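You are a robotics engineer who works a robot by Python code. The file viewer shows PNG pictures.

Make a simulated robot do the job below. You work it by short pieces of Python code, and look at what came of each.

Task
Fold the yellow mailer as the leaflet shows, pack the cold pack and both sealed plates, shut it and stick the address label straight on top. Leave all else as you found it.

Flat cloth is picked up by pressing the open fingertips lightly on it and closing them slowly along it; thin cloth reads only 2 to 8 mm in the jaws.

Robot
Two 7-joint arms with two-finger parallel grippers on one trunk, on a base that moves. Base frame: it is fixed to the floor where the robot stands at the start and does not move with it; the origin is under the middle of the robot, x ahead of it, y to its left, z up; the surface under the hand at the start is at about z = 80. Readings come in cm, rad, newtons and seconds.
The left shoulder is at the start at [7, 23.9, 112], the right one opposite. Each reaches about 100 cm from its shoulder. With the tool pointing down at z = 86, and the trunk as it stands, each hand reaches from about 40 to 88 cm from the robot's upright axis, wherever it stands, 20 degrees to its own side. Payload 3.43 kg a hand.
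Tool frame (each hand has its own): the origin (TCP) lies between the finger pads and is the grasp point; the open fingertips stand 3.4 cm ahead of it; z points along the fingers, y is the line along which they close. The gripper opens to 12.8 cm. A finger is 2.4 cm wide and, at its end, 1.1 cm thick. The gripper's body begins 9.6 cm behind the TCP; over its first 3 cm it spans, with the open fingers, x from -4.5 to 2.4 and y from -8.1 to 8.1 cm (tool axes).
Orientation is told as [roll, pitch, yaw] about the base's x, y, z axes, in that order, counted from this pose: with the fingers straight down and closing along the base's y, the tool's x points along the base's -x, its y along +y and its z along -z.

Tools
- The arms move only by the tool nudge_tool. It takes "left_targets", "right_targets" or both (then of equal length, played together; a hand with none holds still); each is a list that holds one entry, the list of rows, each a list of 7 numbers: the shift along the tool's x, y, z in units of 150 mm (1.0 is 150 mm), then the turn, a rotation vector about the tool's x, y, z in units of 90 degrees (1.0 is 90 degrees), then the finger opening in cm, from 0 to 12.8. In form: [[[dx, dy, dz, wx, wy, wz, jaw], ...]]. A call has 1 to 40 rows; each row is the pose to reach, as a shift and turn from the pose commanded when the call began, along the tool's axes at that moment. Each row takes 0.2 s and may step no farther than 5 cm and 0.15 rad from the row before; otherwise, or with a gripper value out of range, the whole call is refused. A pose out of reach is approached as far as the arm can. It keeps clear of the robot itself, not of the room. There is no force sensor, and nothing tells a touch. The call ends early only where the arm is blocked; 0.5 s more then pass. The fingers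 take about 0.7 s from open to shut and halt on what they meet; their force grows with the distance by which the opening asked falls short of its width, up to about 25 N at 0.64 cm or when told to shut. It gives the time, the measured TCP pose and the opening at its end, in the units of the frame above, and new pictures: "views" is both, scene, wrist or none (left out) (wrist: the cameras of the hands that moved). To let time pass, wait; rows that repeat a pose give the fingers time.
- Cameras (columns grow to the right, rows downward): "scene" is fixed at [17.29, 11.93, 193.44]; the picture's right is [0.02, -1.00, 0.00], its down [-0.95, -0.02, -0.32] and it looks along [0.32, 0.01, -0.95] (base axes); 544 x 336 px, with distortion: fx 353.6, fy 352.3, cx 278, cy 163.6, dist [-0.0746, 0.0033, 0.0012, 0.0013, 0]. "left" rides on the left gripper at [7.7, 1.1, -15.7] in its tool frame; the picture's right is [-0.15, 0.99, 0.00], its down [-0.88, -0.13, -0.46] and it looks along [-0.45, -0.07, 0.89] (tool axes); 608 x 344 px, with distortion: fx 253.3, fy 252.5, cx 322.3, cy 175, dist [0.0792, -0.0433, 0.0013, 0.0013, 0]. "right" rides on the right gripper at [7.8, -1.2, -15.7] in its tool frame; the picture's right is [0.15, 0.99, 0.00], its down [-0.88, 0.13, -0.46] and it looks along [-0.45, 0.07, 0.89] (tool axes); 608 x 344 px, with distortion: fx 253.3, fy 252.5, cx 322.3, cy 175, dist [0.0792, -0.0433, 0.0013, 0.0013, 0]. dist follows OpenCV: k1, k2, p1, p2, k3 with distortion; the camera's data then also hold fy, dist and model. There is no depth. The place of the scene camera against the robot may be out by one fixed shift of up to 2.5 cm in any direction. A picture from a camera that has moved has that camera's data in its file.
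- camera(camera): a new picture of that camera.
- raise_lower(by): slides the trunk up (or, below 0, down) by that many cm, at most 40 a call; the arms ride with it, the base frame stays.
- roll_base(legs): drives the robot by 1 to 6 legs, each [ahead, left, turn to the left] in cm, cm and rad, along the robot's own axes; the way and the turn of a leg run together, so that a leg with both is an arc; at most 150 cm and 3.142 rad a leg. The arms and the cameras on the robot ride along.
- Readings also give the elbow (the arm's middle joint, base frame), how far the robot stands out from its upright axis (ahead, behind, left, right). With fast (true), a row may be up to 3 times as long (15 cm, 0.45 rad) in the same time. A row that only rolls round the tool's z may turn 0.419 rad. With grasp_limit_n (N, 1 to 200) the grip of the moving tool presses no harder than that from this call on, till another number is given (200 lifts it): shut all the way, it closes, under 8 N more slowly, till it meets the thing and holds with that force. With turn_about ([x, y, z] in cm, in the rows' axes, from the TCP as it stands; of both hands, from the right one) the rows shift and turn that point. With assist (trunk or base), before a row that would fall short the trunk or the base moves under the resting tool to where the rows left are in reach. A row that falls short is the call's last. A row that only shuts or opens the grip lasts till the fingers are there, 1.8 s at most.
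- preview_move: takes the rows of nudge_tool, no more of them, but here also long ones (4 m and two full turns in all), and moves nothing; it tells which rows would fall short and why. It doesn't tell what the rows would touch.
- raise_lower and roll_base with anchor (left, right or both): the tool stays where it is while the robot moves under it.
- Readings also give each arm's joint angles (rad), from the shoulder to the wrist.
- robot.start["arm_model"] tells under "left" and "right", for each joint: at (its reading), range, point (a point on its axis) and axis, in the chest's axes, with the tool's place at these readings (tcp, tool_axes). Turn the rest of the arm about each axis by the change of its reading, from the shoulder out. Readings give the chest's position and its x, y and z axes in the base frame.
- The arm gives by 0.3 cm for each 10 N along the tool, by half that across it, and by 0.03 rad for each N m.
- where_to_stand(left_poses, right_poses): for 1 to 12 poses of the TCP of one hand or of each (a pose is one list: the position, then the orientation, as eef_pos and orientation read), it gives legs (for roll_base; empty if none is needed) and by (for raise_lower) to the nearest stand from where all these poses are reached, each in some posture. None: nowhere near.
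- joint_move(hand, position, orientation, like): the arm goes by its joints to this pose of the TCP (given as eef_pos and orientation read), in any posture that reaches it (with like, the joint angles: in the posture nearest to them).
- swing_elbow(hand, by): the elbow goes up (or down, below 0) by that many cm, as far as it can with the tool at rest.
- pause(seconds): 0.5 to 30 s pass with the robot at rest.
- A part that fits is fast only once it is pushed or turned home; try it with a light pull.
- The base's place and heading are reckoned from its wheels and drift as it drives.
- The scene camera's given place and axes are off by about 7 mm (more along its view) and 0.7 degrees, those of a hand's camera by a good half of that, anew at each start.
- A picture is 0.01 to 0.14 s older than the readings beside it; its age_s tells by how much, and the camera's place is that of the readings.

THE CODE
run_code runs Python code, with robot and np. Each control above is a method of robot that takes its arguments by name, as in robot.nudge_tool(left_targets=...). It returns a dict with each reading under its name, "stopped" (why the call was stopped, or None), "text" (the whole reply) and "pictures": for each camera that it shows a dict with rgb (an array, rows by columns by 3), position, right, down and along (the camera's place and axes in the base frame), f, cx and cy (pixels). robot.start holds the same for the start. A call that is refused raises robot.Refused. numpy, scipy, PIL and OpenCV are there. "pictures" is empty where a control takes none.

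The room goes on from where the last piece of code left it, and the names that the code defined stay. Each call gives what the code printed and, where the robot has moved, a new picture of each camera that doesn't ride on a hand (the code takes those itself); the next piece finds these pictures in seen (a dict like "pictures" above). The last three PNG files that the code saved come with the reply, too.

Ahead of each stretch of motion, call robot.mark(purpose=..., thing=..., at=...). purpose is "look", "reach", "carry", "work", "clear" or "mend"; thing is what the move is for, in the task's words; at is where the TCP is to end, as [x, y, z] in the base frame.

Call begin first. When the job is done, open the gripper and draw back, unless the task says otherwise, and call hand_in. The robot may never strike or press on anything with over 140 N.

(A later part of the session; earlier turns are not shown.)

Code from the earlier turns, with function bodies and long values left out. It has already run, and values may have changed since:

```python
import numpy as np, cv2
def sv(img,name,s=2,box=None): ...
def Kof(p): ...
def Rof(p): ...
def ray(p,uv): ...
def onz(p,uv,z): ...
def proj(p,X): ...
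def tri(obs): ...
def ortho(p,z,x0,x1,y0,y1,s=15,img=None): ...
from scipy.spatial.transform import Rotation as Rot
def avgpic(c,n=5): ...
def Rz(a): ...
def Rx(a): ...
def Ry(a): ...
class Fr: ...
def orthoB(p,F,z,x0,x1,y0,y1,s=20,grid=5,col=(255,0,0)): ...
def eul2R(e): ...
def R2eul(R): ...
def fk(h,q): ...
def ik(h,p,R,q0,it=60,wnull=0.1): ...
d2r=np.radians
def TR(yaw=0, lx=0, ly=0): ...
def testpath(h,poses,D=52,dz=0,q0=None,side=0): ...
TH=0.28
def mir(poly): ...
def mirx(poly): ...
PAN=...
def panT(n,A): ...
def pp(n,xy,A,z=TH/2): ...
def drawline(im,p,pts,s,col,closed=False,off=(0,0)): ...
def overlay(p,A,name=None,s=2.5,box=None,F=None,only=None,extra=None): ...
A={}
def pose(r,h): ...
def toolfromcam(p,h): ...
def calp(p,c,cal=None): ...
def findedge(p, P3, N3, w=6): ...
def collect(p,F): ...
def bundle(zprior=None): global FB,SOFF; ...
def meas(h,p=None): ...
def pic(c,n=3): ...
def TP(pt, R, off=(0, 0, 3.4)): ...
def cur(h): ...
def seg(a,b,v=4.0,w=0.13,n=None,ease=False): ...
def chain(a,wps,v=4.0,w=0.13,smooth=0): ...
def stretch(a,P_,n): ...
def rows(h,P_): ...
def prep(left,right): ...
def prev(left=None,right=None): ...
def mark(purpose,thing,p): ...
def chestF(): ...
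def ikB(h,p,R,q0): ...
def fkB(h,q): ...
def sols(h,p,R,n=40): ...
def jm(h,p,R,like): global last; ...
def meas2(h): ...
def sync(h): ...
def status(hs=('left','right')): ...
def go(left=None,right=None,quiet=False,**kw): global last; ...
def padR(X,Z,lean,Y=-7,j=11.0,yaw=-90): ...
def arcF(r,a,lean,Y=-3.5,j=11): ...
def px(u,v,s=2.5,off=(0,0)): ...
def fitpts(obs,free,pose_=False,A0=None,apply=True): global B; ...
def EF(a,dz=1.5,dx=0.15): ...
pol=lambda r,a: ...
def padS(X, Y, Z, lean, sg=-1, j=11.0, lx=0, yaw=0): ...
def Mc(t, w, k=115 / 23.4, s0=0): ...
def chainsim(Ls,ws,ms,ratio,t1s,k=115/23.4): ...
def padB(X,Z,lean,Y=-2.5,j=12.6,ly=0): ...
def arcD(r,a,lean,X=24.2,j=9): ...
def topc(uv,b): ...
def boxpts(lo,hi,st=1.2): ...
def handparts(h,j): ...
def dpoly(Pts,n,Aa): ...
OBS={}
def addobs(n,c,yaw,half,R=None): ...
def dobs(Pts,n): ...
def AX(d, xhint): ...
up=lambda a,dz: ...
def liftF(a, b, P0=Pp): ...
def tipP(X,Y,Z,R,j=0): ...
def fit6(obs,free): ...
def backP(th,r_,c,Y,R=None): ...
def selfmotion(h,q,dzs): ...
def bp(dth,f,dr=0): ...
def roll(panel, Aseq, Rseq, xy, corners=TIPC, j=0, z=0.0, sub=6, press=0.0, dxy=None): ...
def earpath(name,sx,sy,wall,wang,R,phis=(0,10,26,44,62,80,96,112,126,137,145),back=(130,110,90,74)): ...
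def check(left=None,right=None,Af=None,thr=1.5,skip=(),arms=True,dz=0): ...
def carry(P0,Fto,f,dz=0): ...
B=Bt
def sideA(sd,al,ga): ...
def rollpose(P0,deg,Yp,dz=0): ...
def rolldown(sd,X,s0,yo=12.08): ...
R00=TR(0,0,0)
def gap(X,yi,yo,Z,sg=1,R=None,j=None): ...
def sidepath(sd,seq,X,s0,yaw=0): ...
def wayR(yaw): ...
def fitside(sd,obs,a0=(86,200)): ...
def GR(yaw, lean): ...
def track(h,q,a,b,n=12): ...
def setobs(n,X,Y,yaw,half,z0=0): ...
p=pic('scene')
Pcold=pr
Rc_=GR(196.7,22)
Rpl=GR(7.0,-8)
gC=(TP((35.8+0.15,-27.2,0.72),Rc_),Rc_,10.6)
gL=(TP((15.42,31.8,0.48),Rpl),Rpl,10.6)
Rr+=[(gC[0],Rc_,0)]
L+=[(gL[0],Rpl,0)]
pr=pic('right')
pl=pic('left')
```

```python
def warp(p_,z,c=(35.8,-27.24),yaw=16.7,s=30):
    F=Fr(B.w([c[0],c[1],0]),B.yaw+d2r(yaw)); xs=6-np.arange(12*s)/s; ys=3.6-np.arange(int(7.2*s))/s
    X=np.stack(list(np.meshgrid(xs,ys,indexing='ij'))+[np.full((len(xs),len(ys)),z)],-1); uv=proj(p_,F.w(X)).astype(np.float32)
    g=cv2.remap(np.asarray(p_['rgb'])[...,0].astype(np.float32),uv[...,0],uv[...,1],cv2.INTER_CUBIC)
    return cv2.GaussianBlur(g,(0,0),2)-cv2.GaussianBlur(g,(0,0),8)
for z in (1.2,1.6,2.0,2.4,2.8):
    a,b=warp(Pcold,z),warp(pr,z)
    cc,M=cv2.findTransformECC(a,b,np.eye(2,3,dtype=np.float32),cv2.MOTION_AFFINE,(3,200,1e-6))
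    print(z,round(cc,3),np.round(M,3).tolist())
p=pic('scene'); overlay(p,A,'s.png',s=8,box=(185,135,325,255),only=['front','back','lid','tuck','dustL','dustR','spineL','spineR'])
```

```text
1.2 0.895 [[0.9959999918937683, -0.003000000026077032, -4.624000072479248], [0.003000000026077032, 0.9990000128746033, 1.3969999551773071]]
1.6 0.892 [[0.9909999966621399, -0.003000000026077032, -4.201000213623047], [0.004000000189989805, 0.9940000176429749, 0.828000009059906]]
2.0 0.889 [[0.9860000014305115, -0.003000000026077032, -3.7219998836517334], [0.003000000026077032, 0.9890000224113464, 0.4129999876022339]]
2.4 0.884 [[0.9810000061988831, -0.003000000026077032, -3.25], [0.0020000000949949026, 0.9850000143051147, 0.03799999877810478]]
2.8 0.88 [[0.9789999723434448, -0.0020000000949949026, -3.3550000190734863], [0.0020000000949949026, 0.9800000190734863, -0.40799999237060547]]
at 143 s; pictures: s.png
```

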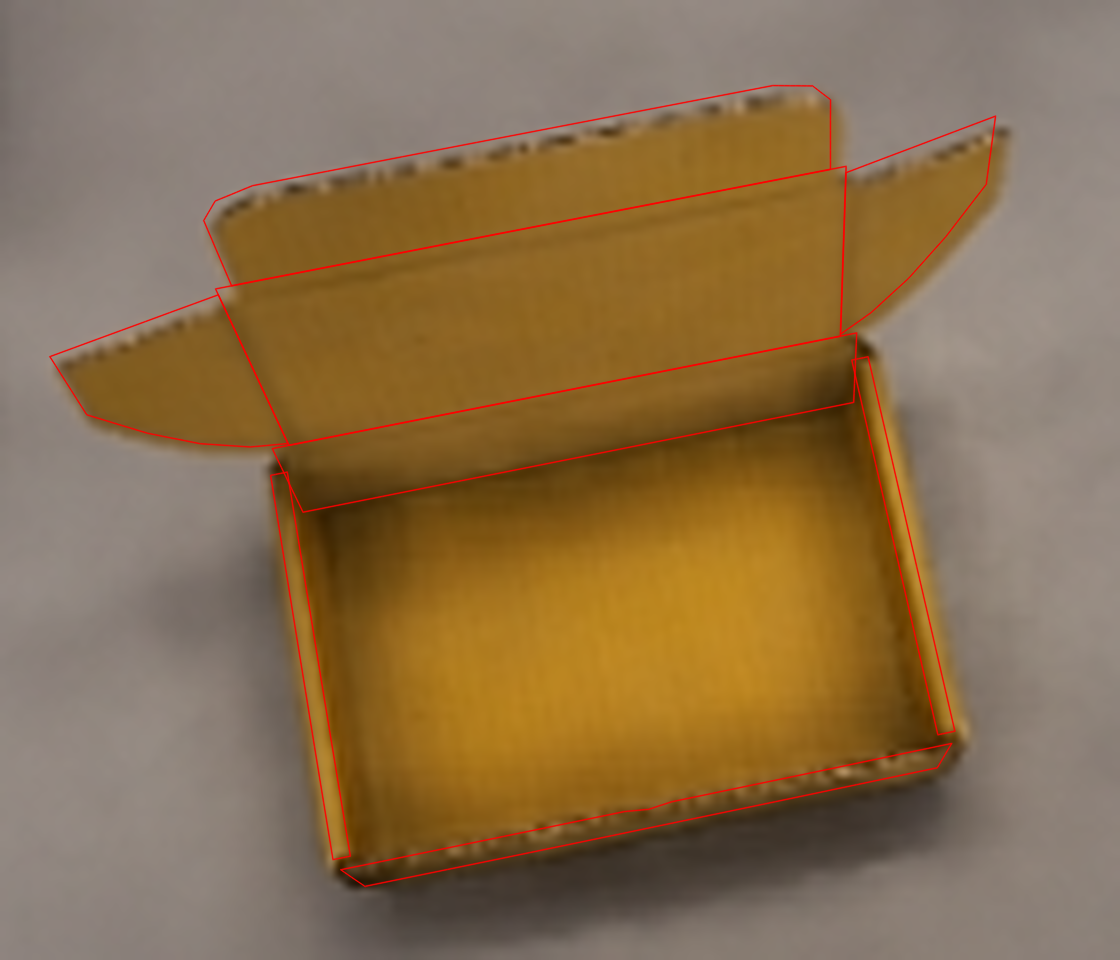

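```python
B=Fr(B.w([0,-0.15,0]),B.yaw); A['back']=84.5
def heldpts(g,c,yaw,half,z0=0):
    P_=boxpts(-np.array(half),np.array(half),0.8)@Rz(d2r(yaw)).T+[c[0],c[1],z0+half[2]]
    return (P_-g[0])@g[1]
def checkheld(path,Pl,skip=(),thr=2.5,Af=None):
    best={}
    for i,(p_,R_,_) in enumerate(path):
        Q=Pl@R_.T+p_; Aa=dict(A); Aa.update(Af(i) if Af else {})
        for k,v in [(o,dobs(Q,o).min()) for o in OBS]+[(n_,dpoly(Q,n_,Aa).min()) for n_ in PAN]:
            if k not in skip and v<best.get(k,(1e9,))[0]: best[k]=(v,i)
    print('held:','; '.join('%s %.1f@%d'%(k,v,i) for k,(v,i) in best.items() if v<thr))
gC=cur('right'); gL=cur('left')
HC=heldpts(gC,(35.8,-27.05),16.7,(6.45,4.25,1.0)); HL=heldpts(gL,(15.4,31.8),7,(6.4,4.25,0.73))
Rpc=GR(270,22)
Rr=chain(gC,[tipP(35,-27.5,4.2,Rc_),tipP(22,-29.5,9.3,GR(208,22)),tipP(7,-28,11,GR(240,22)),tipP(0.2,-17,11,GR(266,22)),tipP(0.2,-2.5,10.7,Rpc),tipP(0.2,0.15,6,Rpc)+(3.0,),tipP(0.2,0.15,1.9,Rpc)+(2.2,)],v=4.3,smooth=1)+[tipP(0.2,0.15,1.05,Rpc)]
Lm=chain(gL,[tipP(14.2,31.8,4.0,Rpl),tipP(7,30.5,9.5,GR(-25,-8)),tipP(0.2,26,10.8,GR(-80,-8))],v=3.5,smooth=1)
L=[gL]*(len(Rr)-len(Lm))+Lm
del OBS['cold']; del OBS['plateL']
print(len(Rr),len(Lm))
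check(left=L,right=Rr,thr=2.5); checkheld(Rr,HC); checkheld(L,HL); prev(left=L,right=Rr)
```

```text
23 15
23 rows: left/f-/table 0.3@0; left/f+/table 0.3@0; right/f-/table 0.6@22; right/f-/base 0.4@22; right/f+/table 0.6@22; right/f+/base 0.4@22; right/body/lid 1.7@22; right/body/dustR 2.2@22; hands 18.7@20
left q end [ 1.64  1.03 -1.85  2.17  1.51 -1.23 -0.25] min [ 1.49  0.82 -2.    1.67  1.34 -1.23 -0.25] max [ 1.64  1.03 -1.85  2.17  1.51 -1.06  1.06]
right q end [ 1.33  0.51 -1.78  1.98 -1.88  0.98 -0.05] min [ 1.33  0.51 -1.78  1.11 -1.88  0.95 -0.28] max [ 1.51  1.1  -1.7   2.17 -1.62  1.06  0.36]
held: base 0.1@22; bearR 2.5@16; dustR 1.9@11; sideR 2.1@16; spineR 2.1@17; innerR 2.1@17
held: 
23 rows; every row is in reach
at 143 s; pictures: scene
```

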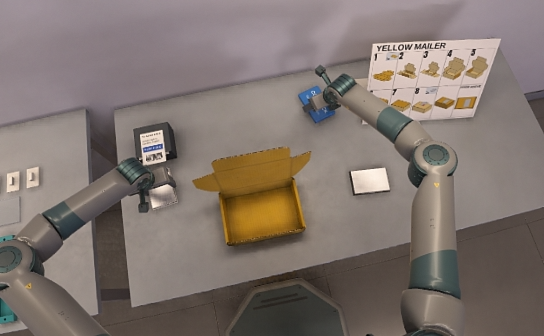

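```python
Rr=chain(gC,[tipP(35,-27.5,4.2,Rc_),tipP(22,-30,9.3,GR(208,22)),tipP(5.5,-29.3,11,GR(242,22)),tipP(0.0,-18,11.2,GR(267,22)),tipP(0.1,-2.5,10.9,Rpc),tipP(0.1,0.15,6,Rpc)+(3.0,),tipP(0.1,0.15,1.9,Rpc)+(2.2,)],v=4.4,smooth=1)+[tipP(0.1,0.15,1.05,Rpc)]
L=[gL]*(len(Rr)-len(Lm))+Lm
checkheld(Rr,HC,thr=3)
mark('carry','cold pack',Rr[-1][0]); go(left=L,right=Rr)
pr=pic('right'); pl=pic('left')
overlay(pr,A,'r.png',only=['base','front','back','spineL','spineR']); overlay(pl,A,'l.png',only=['base','front','back','spineL','spineR'])
```

```text
held: base 0.1@22; fearR 3.0@16; bearR 2.6@17; sideR 2.4@16; spineR 2.2@17; innerR 2.2@17
left tcp [ 0.17 26.4  14.35] cam-cmd [ 0.05 -0.07  0.19] eef-cmd [ 0.1  -0.03  0.19] rot [-0.002  0.005  0.002] jaw 8.06 q [ 1.79  0.99 -2.04  2.18  1.55 -1.14 -0.24]
right tcp [ 0.12 -0.87  4.27] cam-cmd [0.02 0.26 0.06] eef-cmd [-0.06  0.23 -0.01] rot [-0.007 -0.004 -0.003] jaw 8.48 q [ 1.35  0.51 -1.79  2.   -1.89  0.98 -0.03]
at 149 s; pictures: scene, r.png, l.png
```

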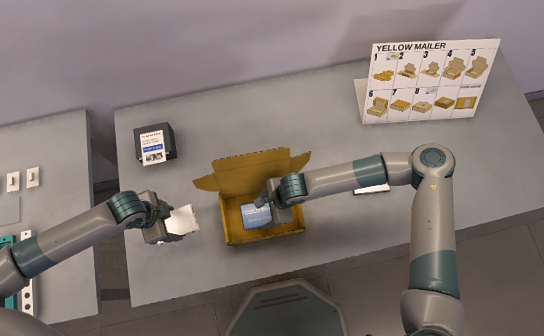

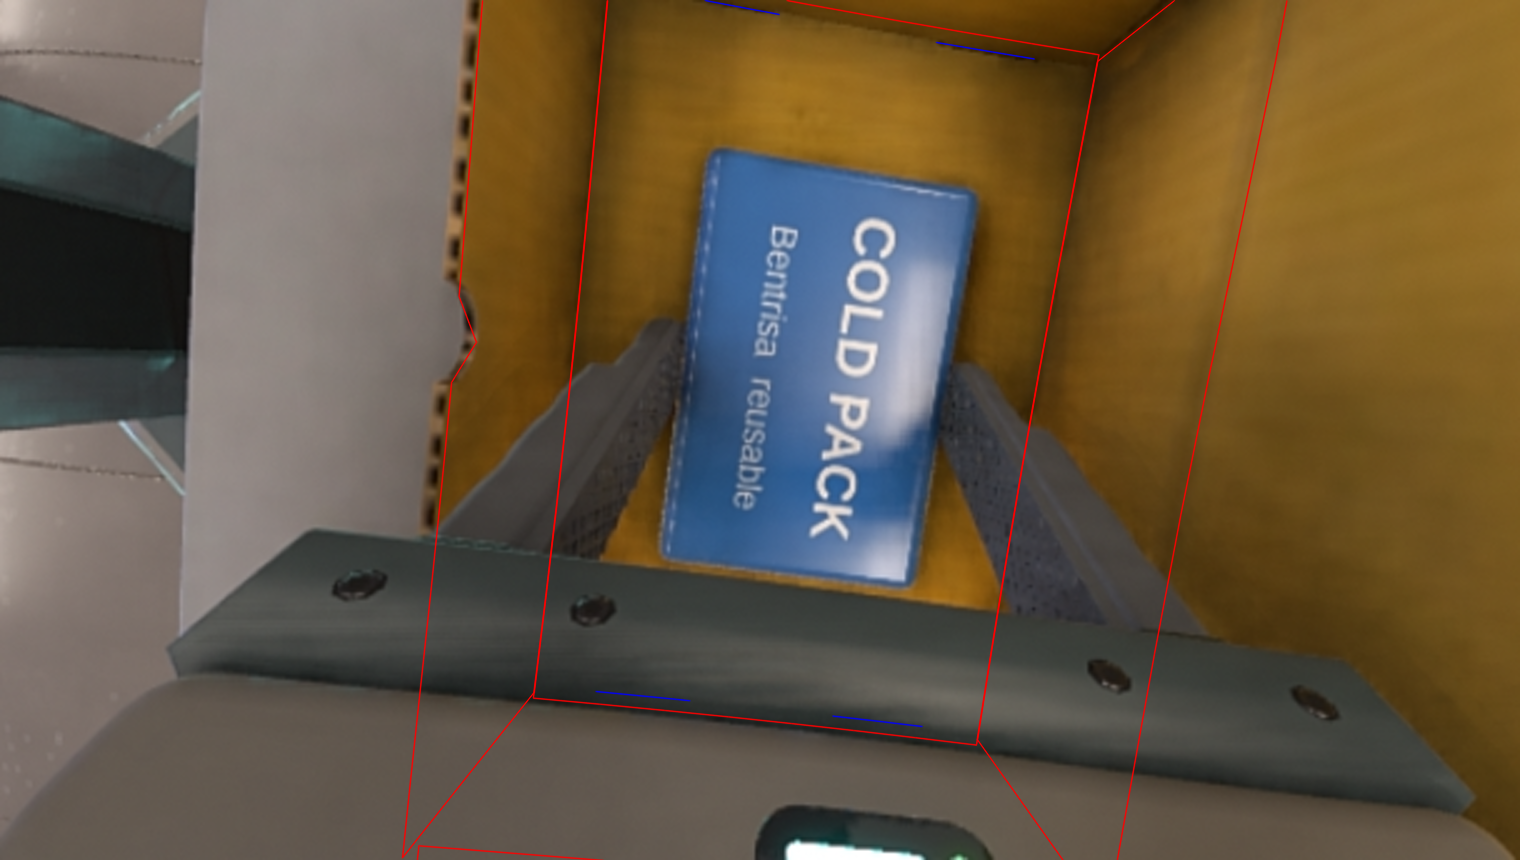

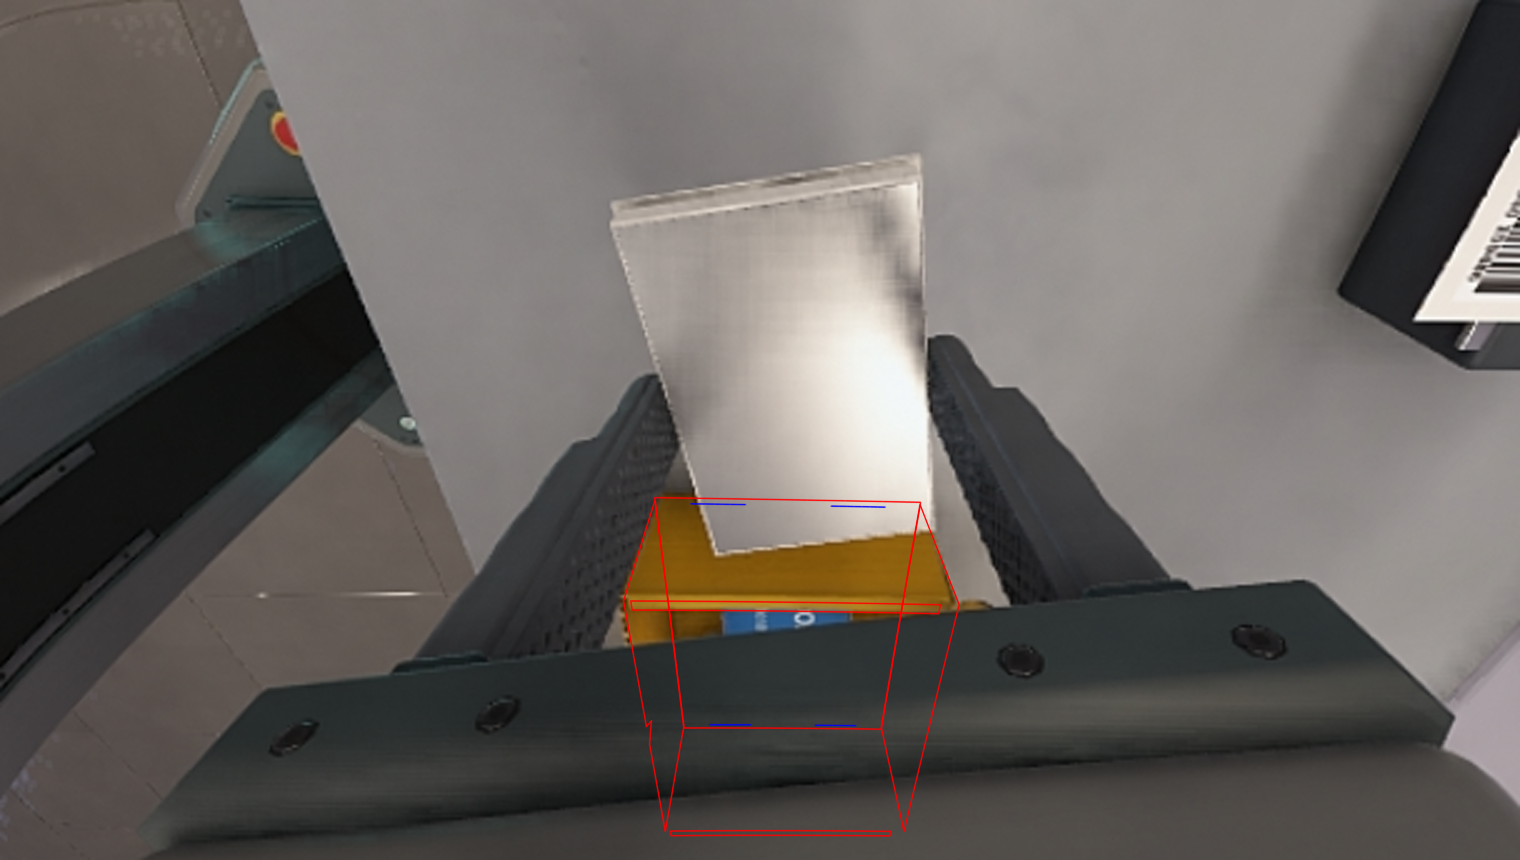

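```python
PlabB=pl; Pin=pr
sv(pl['rgb'],'l.png',s=16,box=(280,235,350,265))
X_,e=tri([(pl,px(805,620)),(pr,px(866,279))]); print(B.b(X_),e)
c1=cur('right'); c0=cur('left')
RpR=GR(265.5,10)
preR=(TP((3.6,-37.5,0.5),RpR,(0,0,3.4+5.5)),RpR,11.2)
o1=(c1[0]-[0,0,0.08],c1[1],9.7)
Rr=[o1,o1]+chain(o1,[tipP(0.1,-0.8,5.0,Rpc,9.7),tipP(0.1,-4,10.3,Rpc,9.7),tipP(0.1,-17,11,GR(269,18),10.5),tipP(2,-30,9.5,GR(266,12),11.2),preR],v=4.2,smooth=1)
Rll=GR(-90,-8)
Lm=chain(c0,[tipP(0.15,14,11,Rll),tipP(0.15,2.0,10.6,Rll),tipP(0.15,0.1,6.5,Rll)],v=3.8,smooth=1)
L=[c0]*(len(Rr)-len(Lm))+Lm
print(len(Rr),len(Lm))
setobs('cold',0.1,0.2,90,(6.45,4.25,0.95),0.28)
check(left=L,right=Rr,thr=2.5); checkheld(L,HL); prev(left=L,right=Rr)
```

```text
[1.23722719 3.51016537 2.10264007] [0.02, 0.02]
16 10
16 rows: left/body/lid 2.5@15; right/f-/table 0.6@0; right/f-/cold 0.6@0; right/f-/base 0.3@0; right/f-/front 1.3@0; right/f-/sideR 2.4@6; right/f-/spineR 2.4@6; right/f-/innerR 2.4@6; right/f+/table 0.6@0; right/f+/cold 0.6@0; right/f+/base 0.3@0; right/f+/back 1.3@0; right/f+/lid 1.7@2; right/f+/dustR 2.0@6; right/f+/sideR 2.4@6; right/f+/spineR 2.4@6; right/f+/innerR 2.4@6; right/body/lid 1.8@0; right/body/dustR 2.2@0; hands 19.4@0
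left q end [ 1.56  0.38 -1.86  2.    1.43 -1.17  0.07] min [ 1.56  0.38 -2.    2.    1.43 -1.19 -0.25] max [ 1.76  1.01 -1.84  2.17  1.53 -1.15  0.07]
right q end [ 1.5   1.18 -1.8   1.9  -1.57  1.18 -0.79] min [ 1.34  0.51 -1.8   1.9  -1.88  0.97 -0.79] max [ 1.55  1.18 -1.73  2.16 -1.57  1.2  -0.05]
held: sideL 2.3@12; spineL 2.3@12; innerL 2.3@12
16 rows; every row is in reach
at 149 s; pictures: scene, l.png
```

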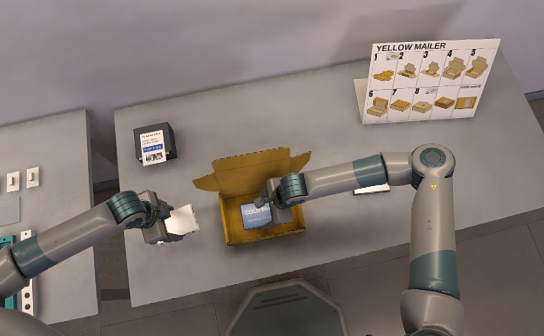

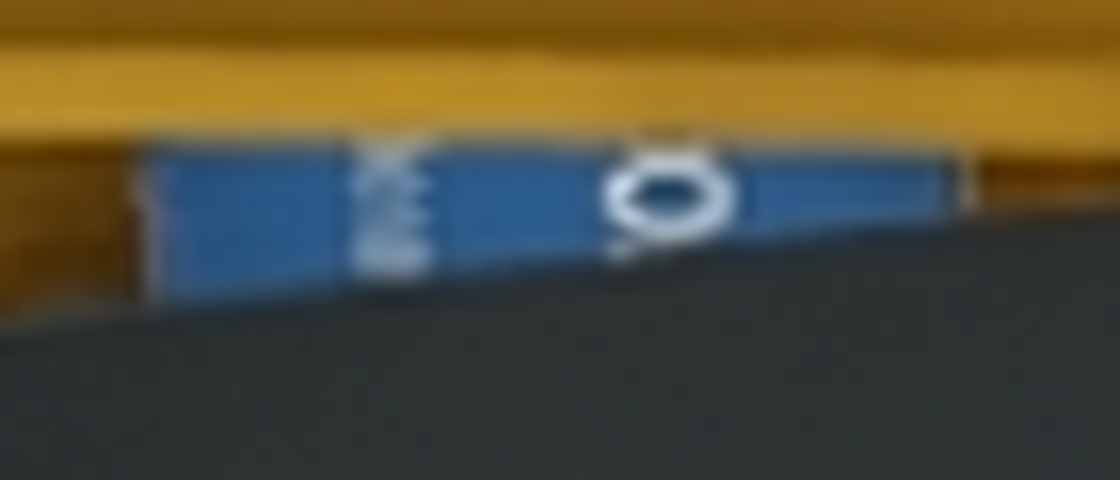

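```python
X_,e=tri([(pl,px(668,197,16,(280,235))),(pr,px(866,279))]); ztop=float(B.b(X_)[2])-0.05; print(B.b(X_),e)
ztop=float(np.clip(ztop,2.0,2.4))
zp=ztop+0.48+0.03
Lm=chain(c0,[tipP(0.1,14,11.1,Rll),tipP(0.1,2.0,10.8,Rll),tipP(0.1,0.25,6.5,Rll)+(3.0,),tipP(0.1,0.25,zp+0.8,Rll)+(2.0,)],v=3.9,smooth=1)+[tipP(0.1,0.25,zp,Rll)]
L=[c0]*5+Lm
print(len(L),len(Rr)); check(left=L,right=Rr,thr=2.0,skip=('right',)); checkheld(L,HL)
mark('carry','sealed plate',L[-1][0]); go(left=L,right=Rr)
pr=pic('right'); pl=pic('left')
sv(pr['rgb'],'r.png',s=2.5); overlay(pl,A,'l.png',only=['base','front','back','spineL','spineR'])
```

```text
[1.21244385 3.53501052 1.96292931] [0.02, 0.02]
18 16
18 rows: left/f-/cold 0.2@17; left/f+/cold 0.2@17; hands 19.4@0
left q end [ 1.5   0.37 -1.9   1.96  1.36 -1.13  0.07] min [ 1.5   0.37 -2.    1.96  1.36 -1.19 -0.25] max [ 1.76  1.01 -1.84  2.17  1.53 -1.13  0.07]
right q end [ 1.5   1.18 -1.8   1.9  -1.57  1.18 -0.79] min [ 1.34  0.51 -1.8   1.9  -1.88  0.97 -0.79] max [ 1.55  1.18 -1.73  2.16 -1.57  1.2  -0.05]
held: cold -0.2@17; base 1.8@17; spineL 2.5@11; innerL 2.5@11
left tcp [0.11 0.74 6.  ] cam-cmd [0.01 0.02 0.12] eef-cmd [-0.04 -0.02  0.21] rot [-0.001  0.005  0.   ] jaw 8.06 q [ 1.6   0.35 -1.99  1.98  1.41 -1.04  0.1 ]
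right tcp [  3.59 -38.89   9.58] cam-cmd [0.11 0.15 0.31] eef-cmd [0.12 0.11 0.16] rot [-0.004  0.003 -0.002] jaw 11.17 q [ 1.57  1.18 -1.84  1.92 -1.55  1.18 -0.78]
at 154 s; pictures: scene, r.png, l.png
```

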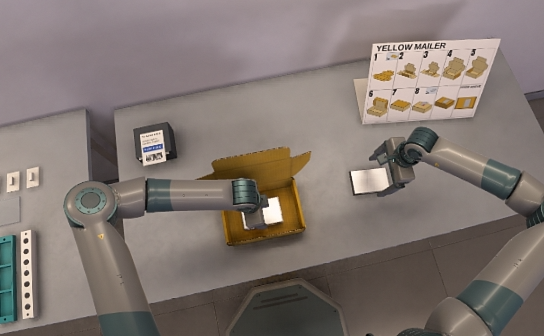

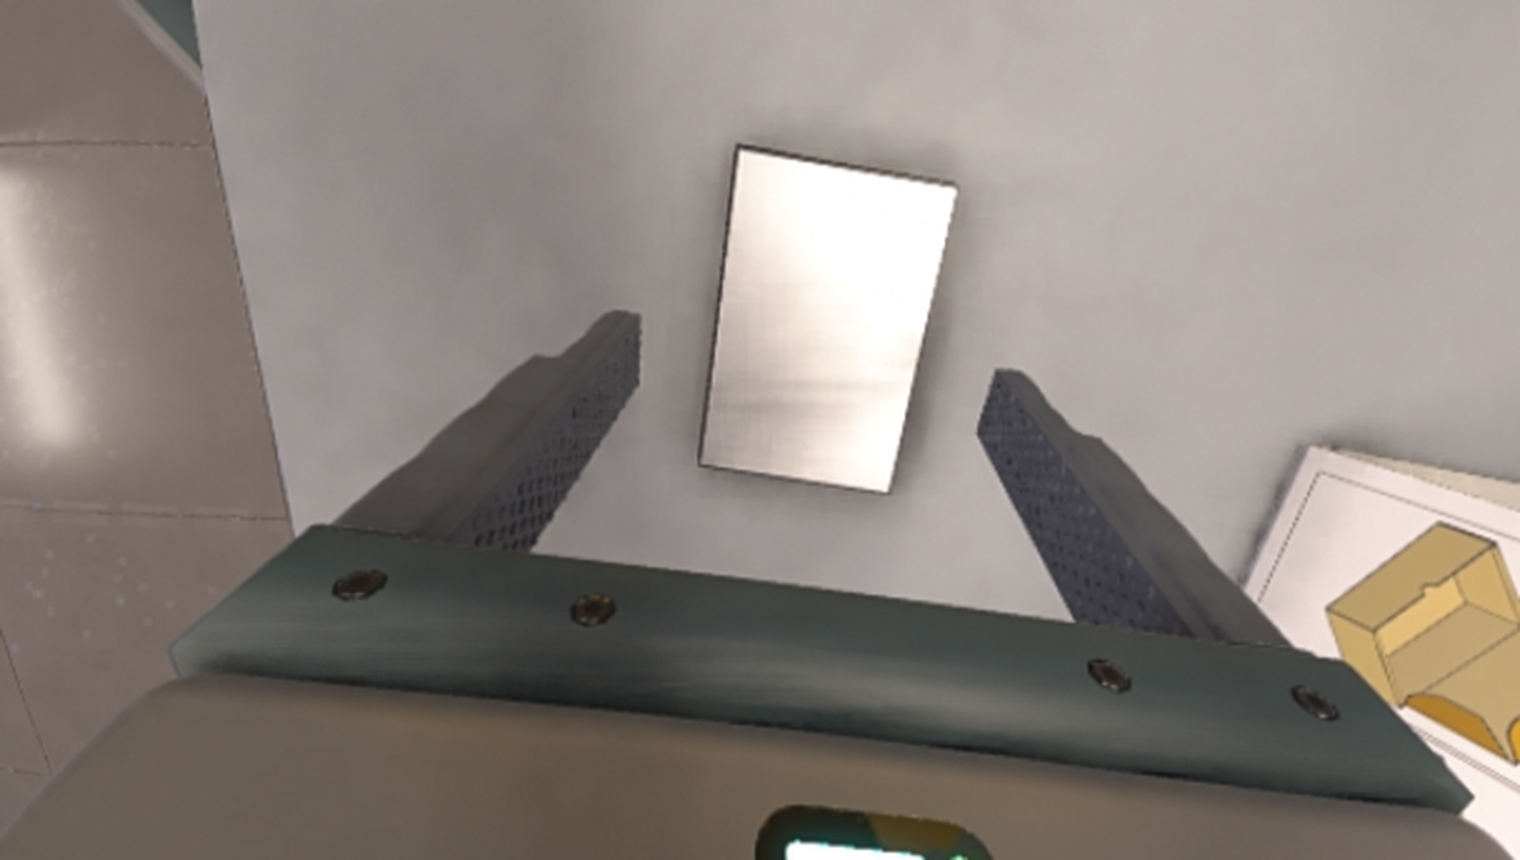

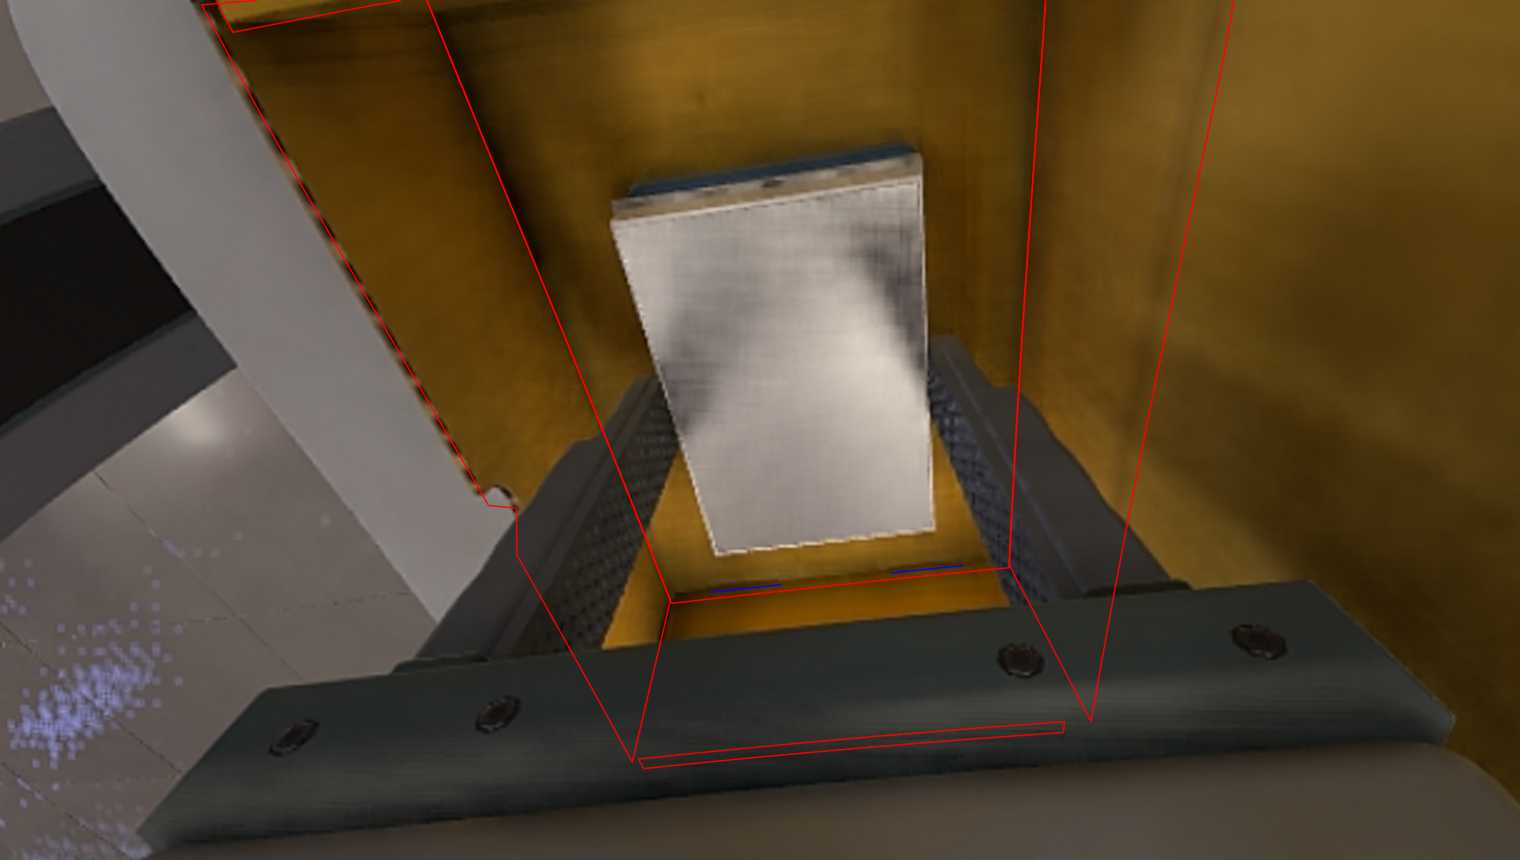

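```python
Q=np.array([B.b(onz(pr,px(*uv),79.98+1.45)) for uv in [(737,148),(958,187),(889,494),(698,465)]])
cR=Q.mean(0); yR=np.degrees(np.arctan2(*(Q[0]+Q[1]-Q[2]-Q[3])[[1,0]])); print(np.round(cR,2),round(yR,1),np.round([np.linalg.norm(Q[i]-Q[i-1]) for i in range(4)],2))
assert abs(cR[0]-3.6)<1 and abs(cR[1]+37.5)<1 and abs(yR-85.5)<4
Pheld=pl
RpR=GR(yR+180,10)
gR=(TP((cR[0]-0.08,cR[1]-0.05,0.33),RpR),RpR,11.2)
Rr=seg(cur('right'),gR,n=4,ease=True)+[(gR[0],RpR,0)]
c0=cur('left'); lo=c0[0]-[0,0,0.22]
L=[(c0[0]-[0,0,0.12],c0[1],0),(lo,c0[1],0),(lo,c0[1],9.4),(lo,c0[1],9.4),(lo,c0[1],9.4)]
mark('reach','second sealed plate',gR[0]); go(left=L,right=Rr,grasp_limit_n=15)
pr=pic('right'); pl=pic('left')
sv(pr['rgb'],'r.png',s=2.5); sv(np.concatenate([Pheld['rgb'][40:250,200:420],pl['rgb'][40:250,200:420]],1),'l.png',s=3.5)
```

```text
[  3.91 -37.69   1.45] 84.5 [12.25  8.13 12.3   8.16]
left tcp [0.04 0.6  5.85] cam-cmd [-0.06 -0.12  0.2 ] eef-cmd [ 0.1  -0.04  0.19] rot [ 0.     0.006 -0.   ] jaw 9.46 q [ 1.6   0.34 -2.    1.98  1.41 -1.04  0.1 ]
right tcp [  3.79 -38.31   3.8 ] cam-cmd [0.02 0.02 0.13] eef-cmd [0.16 0.12 0.02] rot [-0.001  0.003  0.002] jaw 8.48 q [ 1.46  1.13 -1.86  1.87 -1.62  1.08 -0.76]
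at 157 s; pictures: scene, r.png, l.png
```

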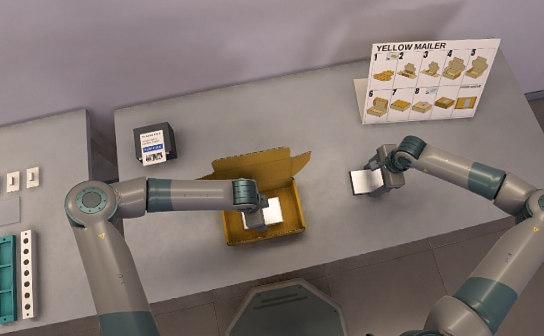

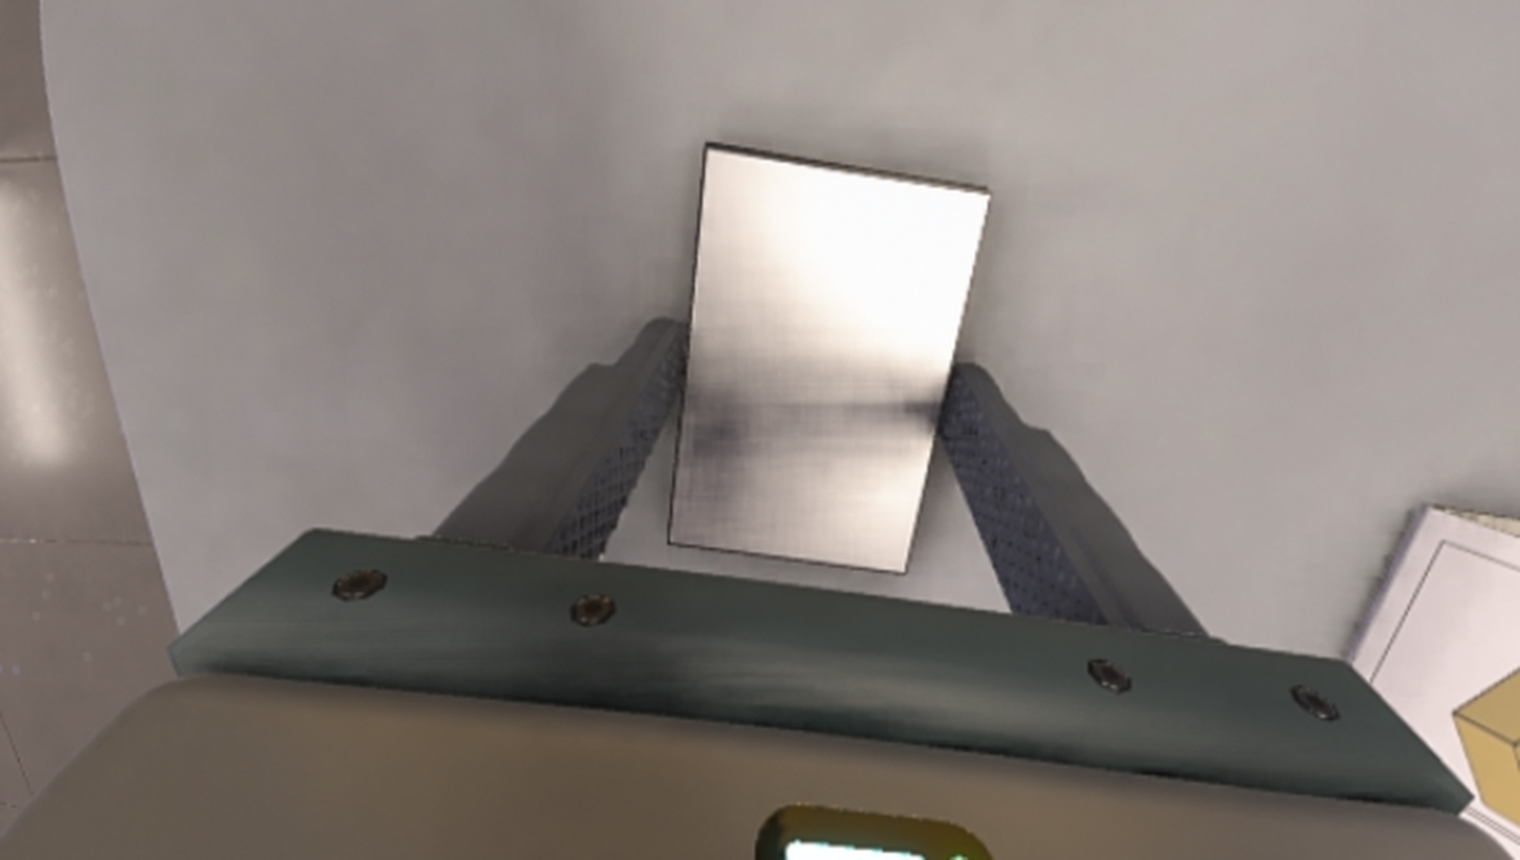

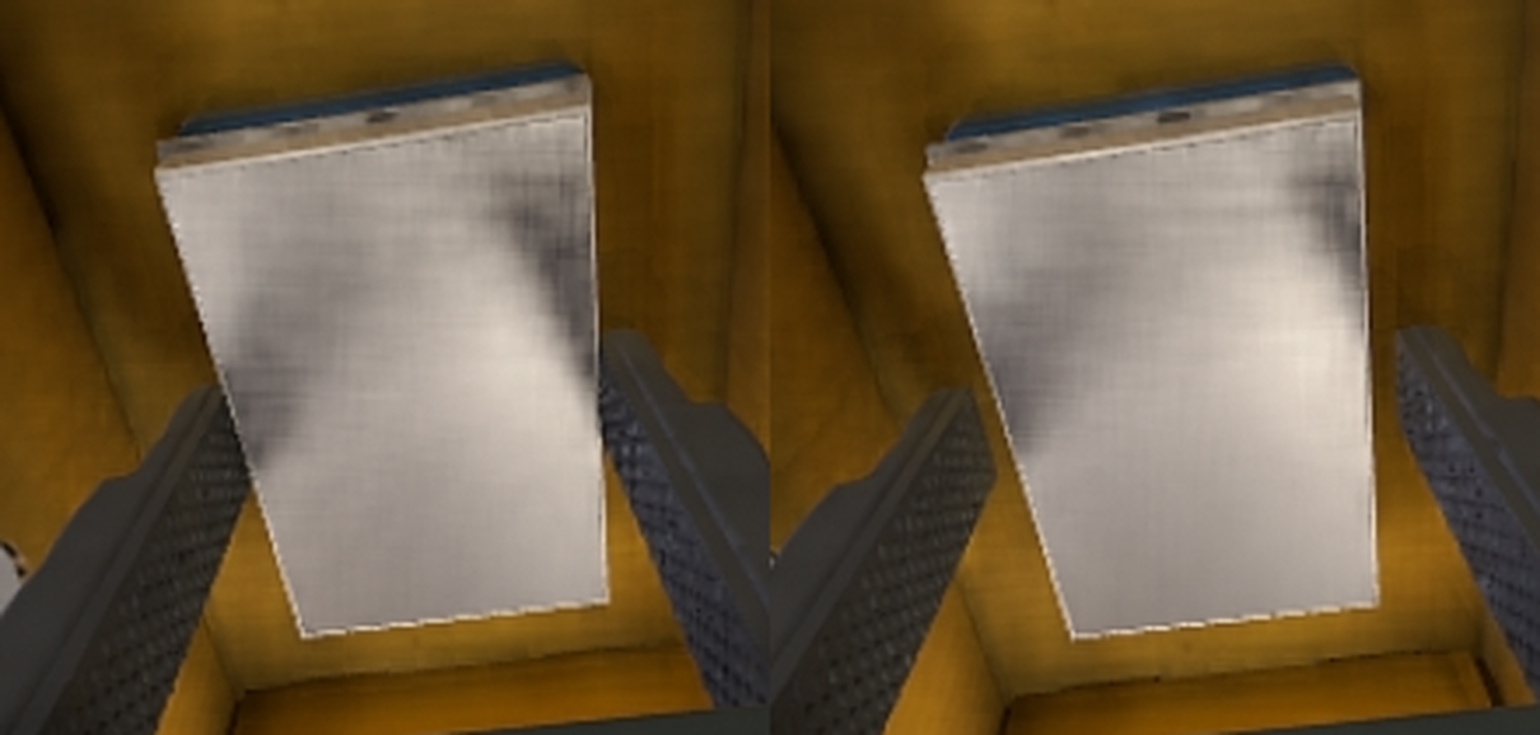

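```python
del OBS['plateR']; setobs('cold',0.1,0.2,90,(6.45,4.25,1.56),0.28)
gR=cur('right'); HR=heldpts(gR,cR,yR,(6.4,4.27,0.73)); c0=cur('left')
def Rflap(sg,phi,xh=(-1,0,0)):
    dx=np.interp(phi,[0,30,90,160],[0.14,0.1,-0.15,-0.55]); return AX((dx,sg*0.83,0.5),xh)
Rw=Rflap(1,0); Rmid=Rot.from_matrix([c0[1],Rw]).mean([0.6,0.4]).as_matrix()
L=chain(c0,[tipP(0.1,0.8,6.5,Rll,9.4),tipP(0,4,10.6,Rll,9.4),tipP(-0.5,14,13,Rot.from_matrix([c0[1],Rw]).mean([0.85,0.15]).as_matrix(),6),tipP(2,23,15.5,Rmid,0),tipP(8,23.5,16.8,Rot.from_matrix([c0[1],Rw]).mean([0.2,0.8]).as_matrix(),0),tipP(12.2,20.5,16.7,Rw,0)],v=4.2,w=0.14,smooth=1)
Rp2=GR(270,10); zp=3.4+0.33-0.02
Rm=chain(gR,[tipP(3.4,-37,4.2,RpR),tipP(1,-28,10,GR(268,10)),tipP(0.1,-16,11.2,Rp2),tipP(0.1,-2.3,10.9,Rp2),tipP(0.1,0.1,7,Rp2)+(3.0,),tipP(0.1,0.1,zp+0.8,Rp2)+(2.0,)],v=4.0,smooth=1)+[tipP(0.1,0.1,zp,Rp2)]
Rr=[gR]*1+Rm
print(len(L),len(Rr)); check(left=L,right=Rr,thr=2.5); checkheld(Rr,HR); prev(left=L,right=Rr)
```

```text
19 18
19 rows: left/f-/cold 1.0@0; left/f-/front 1.5@0; left/f+/cold 1.0@0; left/f+/back 1.8@0; left/f+/lid 1.9@0; left/body/lid 2.3@0; left/body/tuck 2.4@5; right/f-/table 0.1@0; right/f-/cold 0.1@17; right/f+/table 0.1@0; right/f+/cold 0.1@17; right/body/lid 2.2@17; hands 17.2@18
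left q end [ 1.39  0.94 -1.63  1.41  2.58 -1.19  0.05] min [ 1.39  0.37 -1.96  1.41  1.43 -1.26 -0.29] max [ 1.72  1.01 -1.63  2.12  2.58 -1.07  0.08]
right q end [ 1.45  0.38 -1.78  1.97 -1.79  1.21  0.05] min [ 1.44  0.38 -1.84  1.86 -1.79  1.08 -0.75] max [ 1.58  1.14 -1.72  2.15 -1.59  1.27  0.05]
held: cold -0.0@17
19 rows; every row is in reach
at 157 s; pictures: scene
```

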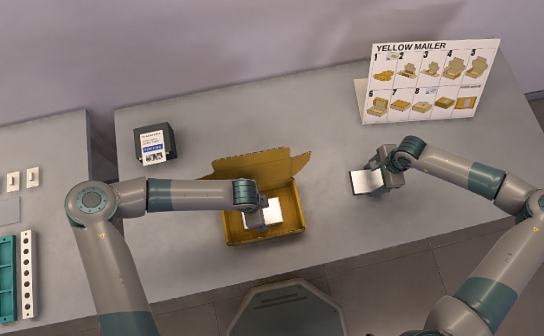

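```python
mark('carry','second sealed plate',Rr[-1][0]); go(left=L,right=Rr)
pr=pic('right'); pl=pic('left')
overlay(pr,A,'r.png',only=['base','front','back','spineL','spineR']); overlay(pl,A,'l.png',only=['front','back','spineL','lid','tuck','dustL','dustR'])
```

```text
left tcp [12.72 23.35 18.56] cam-cmd [ 0.03 -0.03  0.13] eef-cmd [0.03 0.03 0.25] rot [ 0.003  0.006 -0.003] jaw 0.0 q [ 1.45  0.94 -1.7   1.44  2.61 -1.16  0.05]
right tcp [ 0.19 -0.19  7.06] cam-cmd [0.09 0.3  0.  ] eef-cmd [0.09 0.27 0.01] rot [-0.001  0.001 -0.001] jaw 8.47 q [ 1.49  0.38 -1.82  1.98 -1.77  1.17  0.06]
at 162 s; pictures: scene, r.png, l.png
```

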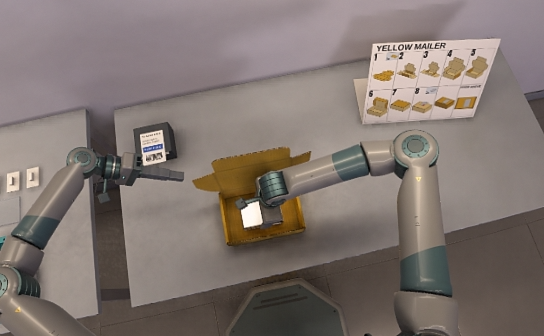

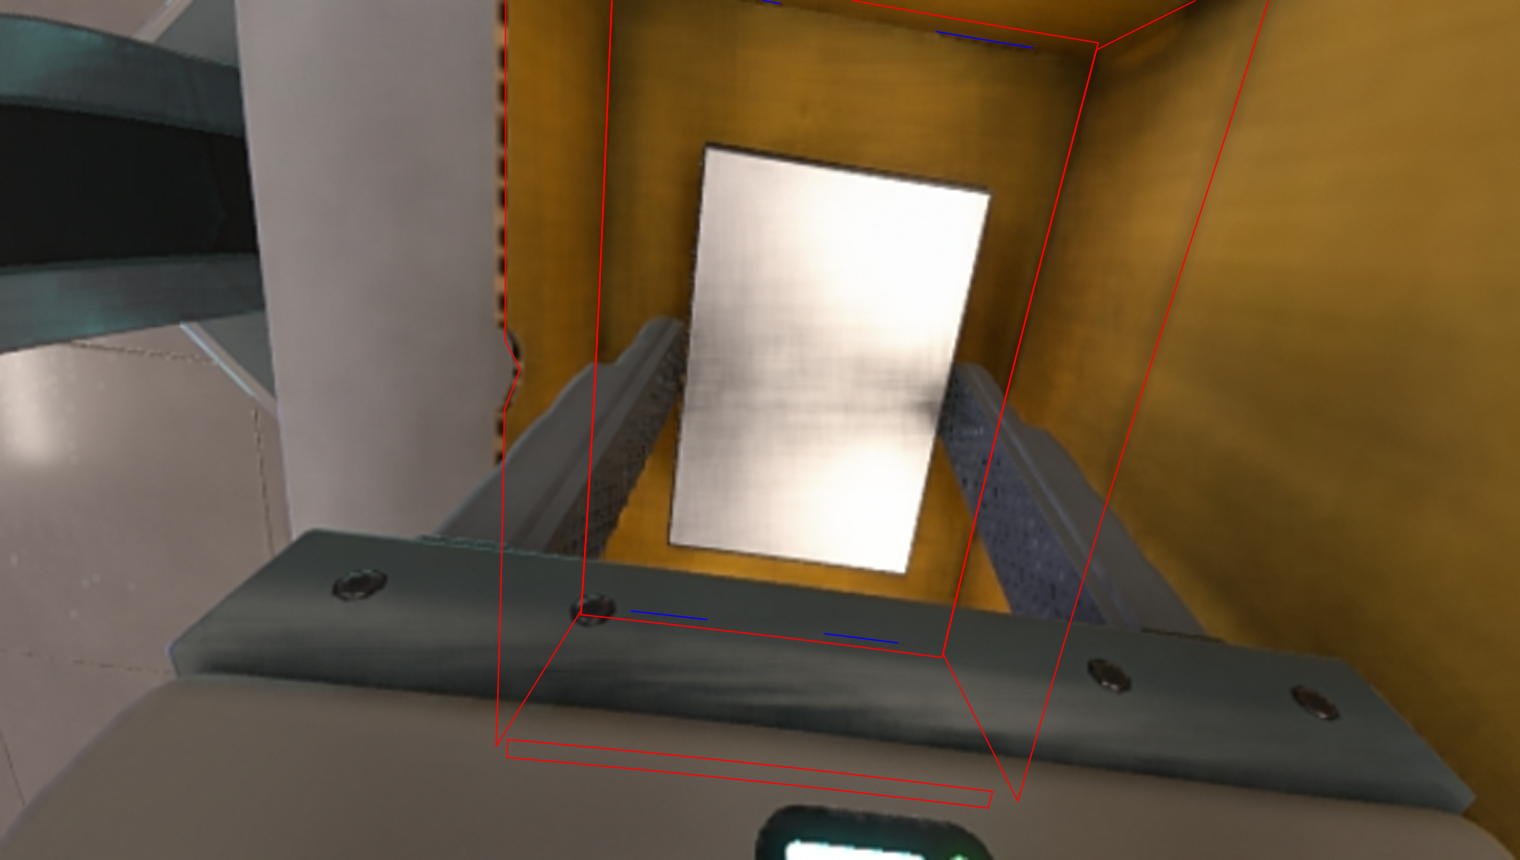

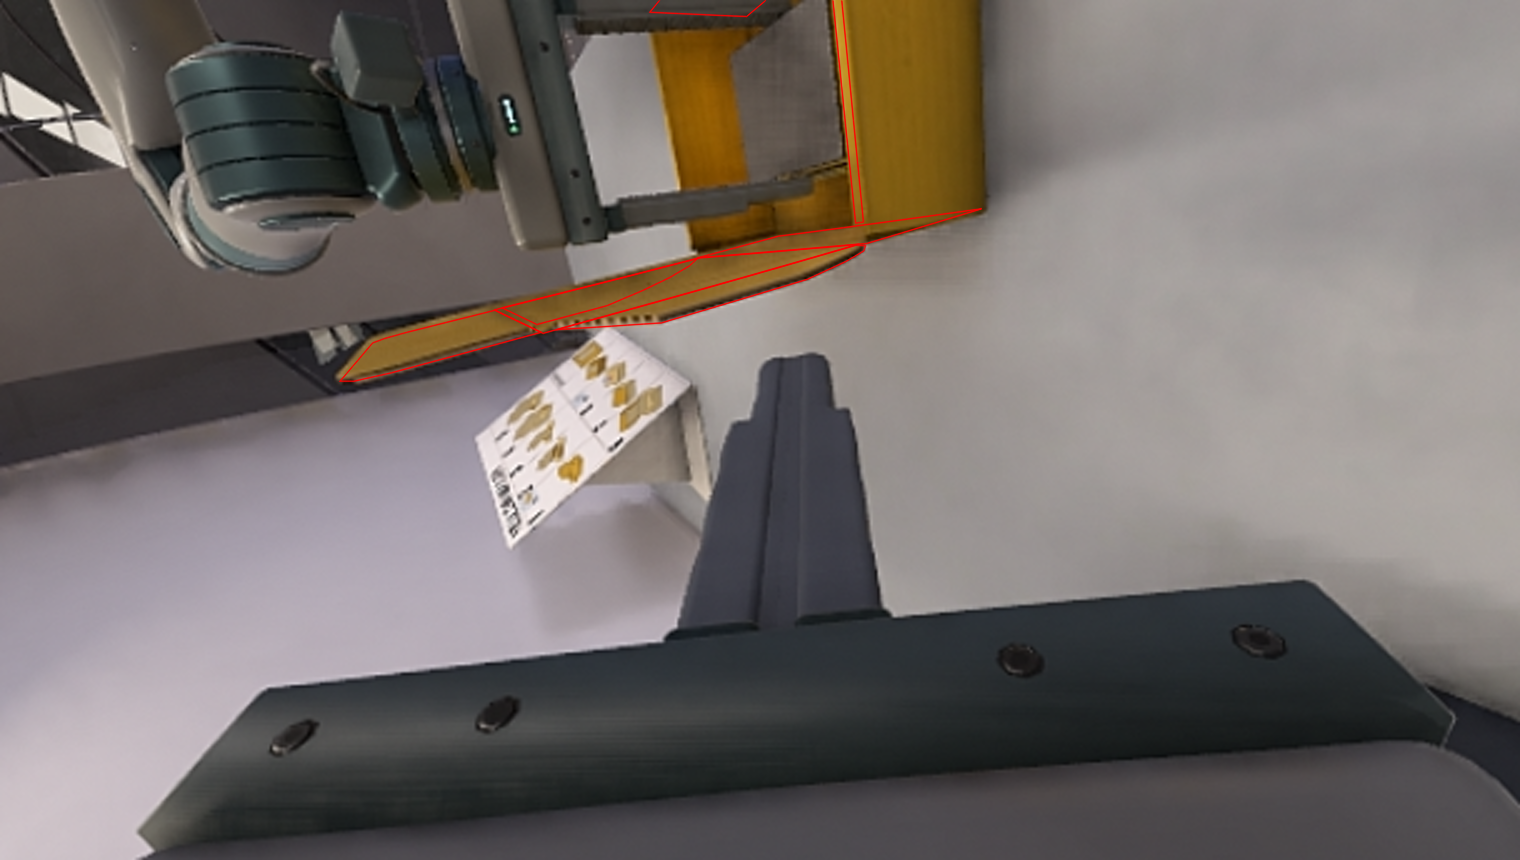

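```python
setobs('cold',0.1,0.2,90,(6.45,4.25,2.28),0.28)
c1=cur('right')
def lidpt(a,Y,A_=None,z=TH/2): return pp('lid',(15.27365+a,Y),A_ or A,z)
tilt=90-A['back']-A['lid']
Rtp=Ry(d2r(tilt))@GR(270,20); axp=-Rtp[:,2]
tp0=lidpt(12.45,1.8); print(tp0,axp)
o1=(c1[0]-[0,0,0.05],c1[1],9.8)
top=tp0+axp*13.0
Rr=[o1,o1]+chain(o1,[tipP(0.1,-1.0,11,Rp2,9.8),tipP(1.0,-2,21,GR(270,15),4),tipP(4.0,-2.6,31.0,Rtp,4),tipP(top[0]-2.5,top[1],top[2]+0.9,Rtp,4),tipP(*(top+[0,0,0.3]),Rtp,4)+(3.0,),tipP(*(tp0+axp*9),Rtp,4),tipP(*tp0,Rtp,3.2)],v=4.3,smooth=1)
pin=tipP(*tp0,Rtp,0)
Rr+=[pin,(pin[0]+(lidpt(0,0)-lidpt(1,0))*0.35,Rtp,0)]
for p_,R_,j_ in Rr: print(np.round(p_+R_@[0,0,3.4],1),round(j_,1))
check(right=Rr[:-2],thr=2.0); prev(right=Rr)
print(robot.start['arm_model']['right']['range'])
```

```text
[ 9.65599099  1.8        19.9689578 ] [ 0.08542032 -0.34202014  0.93580211]
[0.1 0.1 3.7] 9.8
[0.1 0.1 3.7] 9.8
[ 0.1 -0.5  7.3] 9.8
[ 0.2 -0.9 10.9] 9.8
[ 0.4 -1.3 14.3] 7.9
[ 0.7 -1.7 17.7] 5.9
[ 1.2 -2.  21. ] 4.0
[ 2.  -2.2 24.3] 4.0
[ 3.  -2.4 27.7] 4.0
[ 4.3 -2.6 30.4] 4.0
[ 6.1 -2.6 32. ] 4.0
[ 8.4 -2.6 32.6] 4.0
[10.1 -2.3 31.6] 4.0
[10.4 -1.4 28.7] 4.0
[10.2 -0.3 25.6] 3.7
[ 9.9  0.8 22.8] 3.5
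[ 9.7  1.8 20. ] 3.2
[ 9.7  1.8 20. ] 0
[ 9.6  1.8 19.6] 0
17 rows: right/f-/cold 0.6@0; right/f-/front 1.3@0; right/f-/lid 1.5@16; right/f-/tuck 1.5@16; right/f+/cold 0.7@0; right/f+/back 1.5@0; right/f+/lid 1.5@16; right/f+/tuck 1.5@16; right/body/tuck 0.7@16; hands 17.1@0
right q end [ 1.64  0.41 -1.6   1.67 -1.31  1.26 -0.33] min [ 1.49  0.38 -1.82  1.63 -1.77  1.17 -0.38] max [ 1.8   0.53 -1.49  2.06 -1.14  1.43  0.06]
19 rows; every row is in reach
[[-1.15192, 2.96706], [-0.40143, 2.56563], [-2.56563, 2.56563], [0.03491, 2.51327], [-2.86234, 2.86234], [-2.00713, 2.00713], [-3.00197, 3.00197]]
at 162 s; pictures: scene
```

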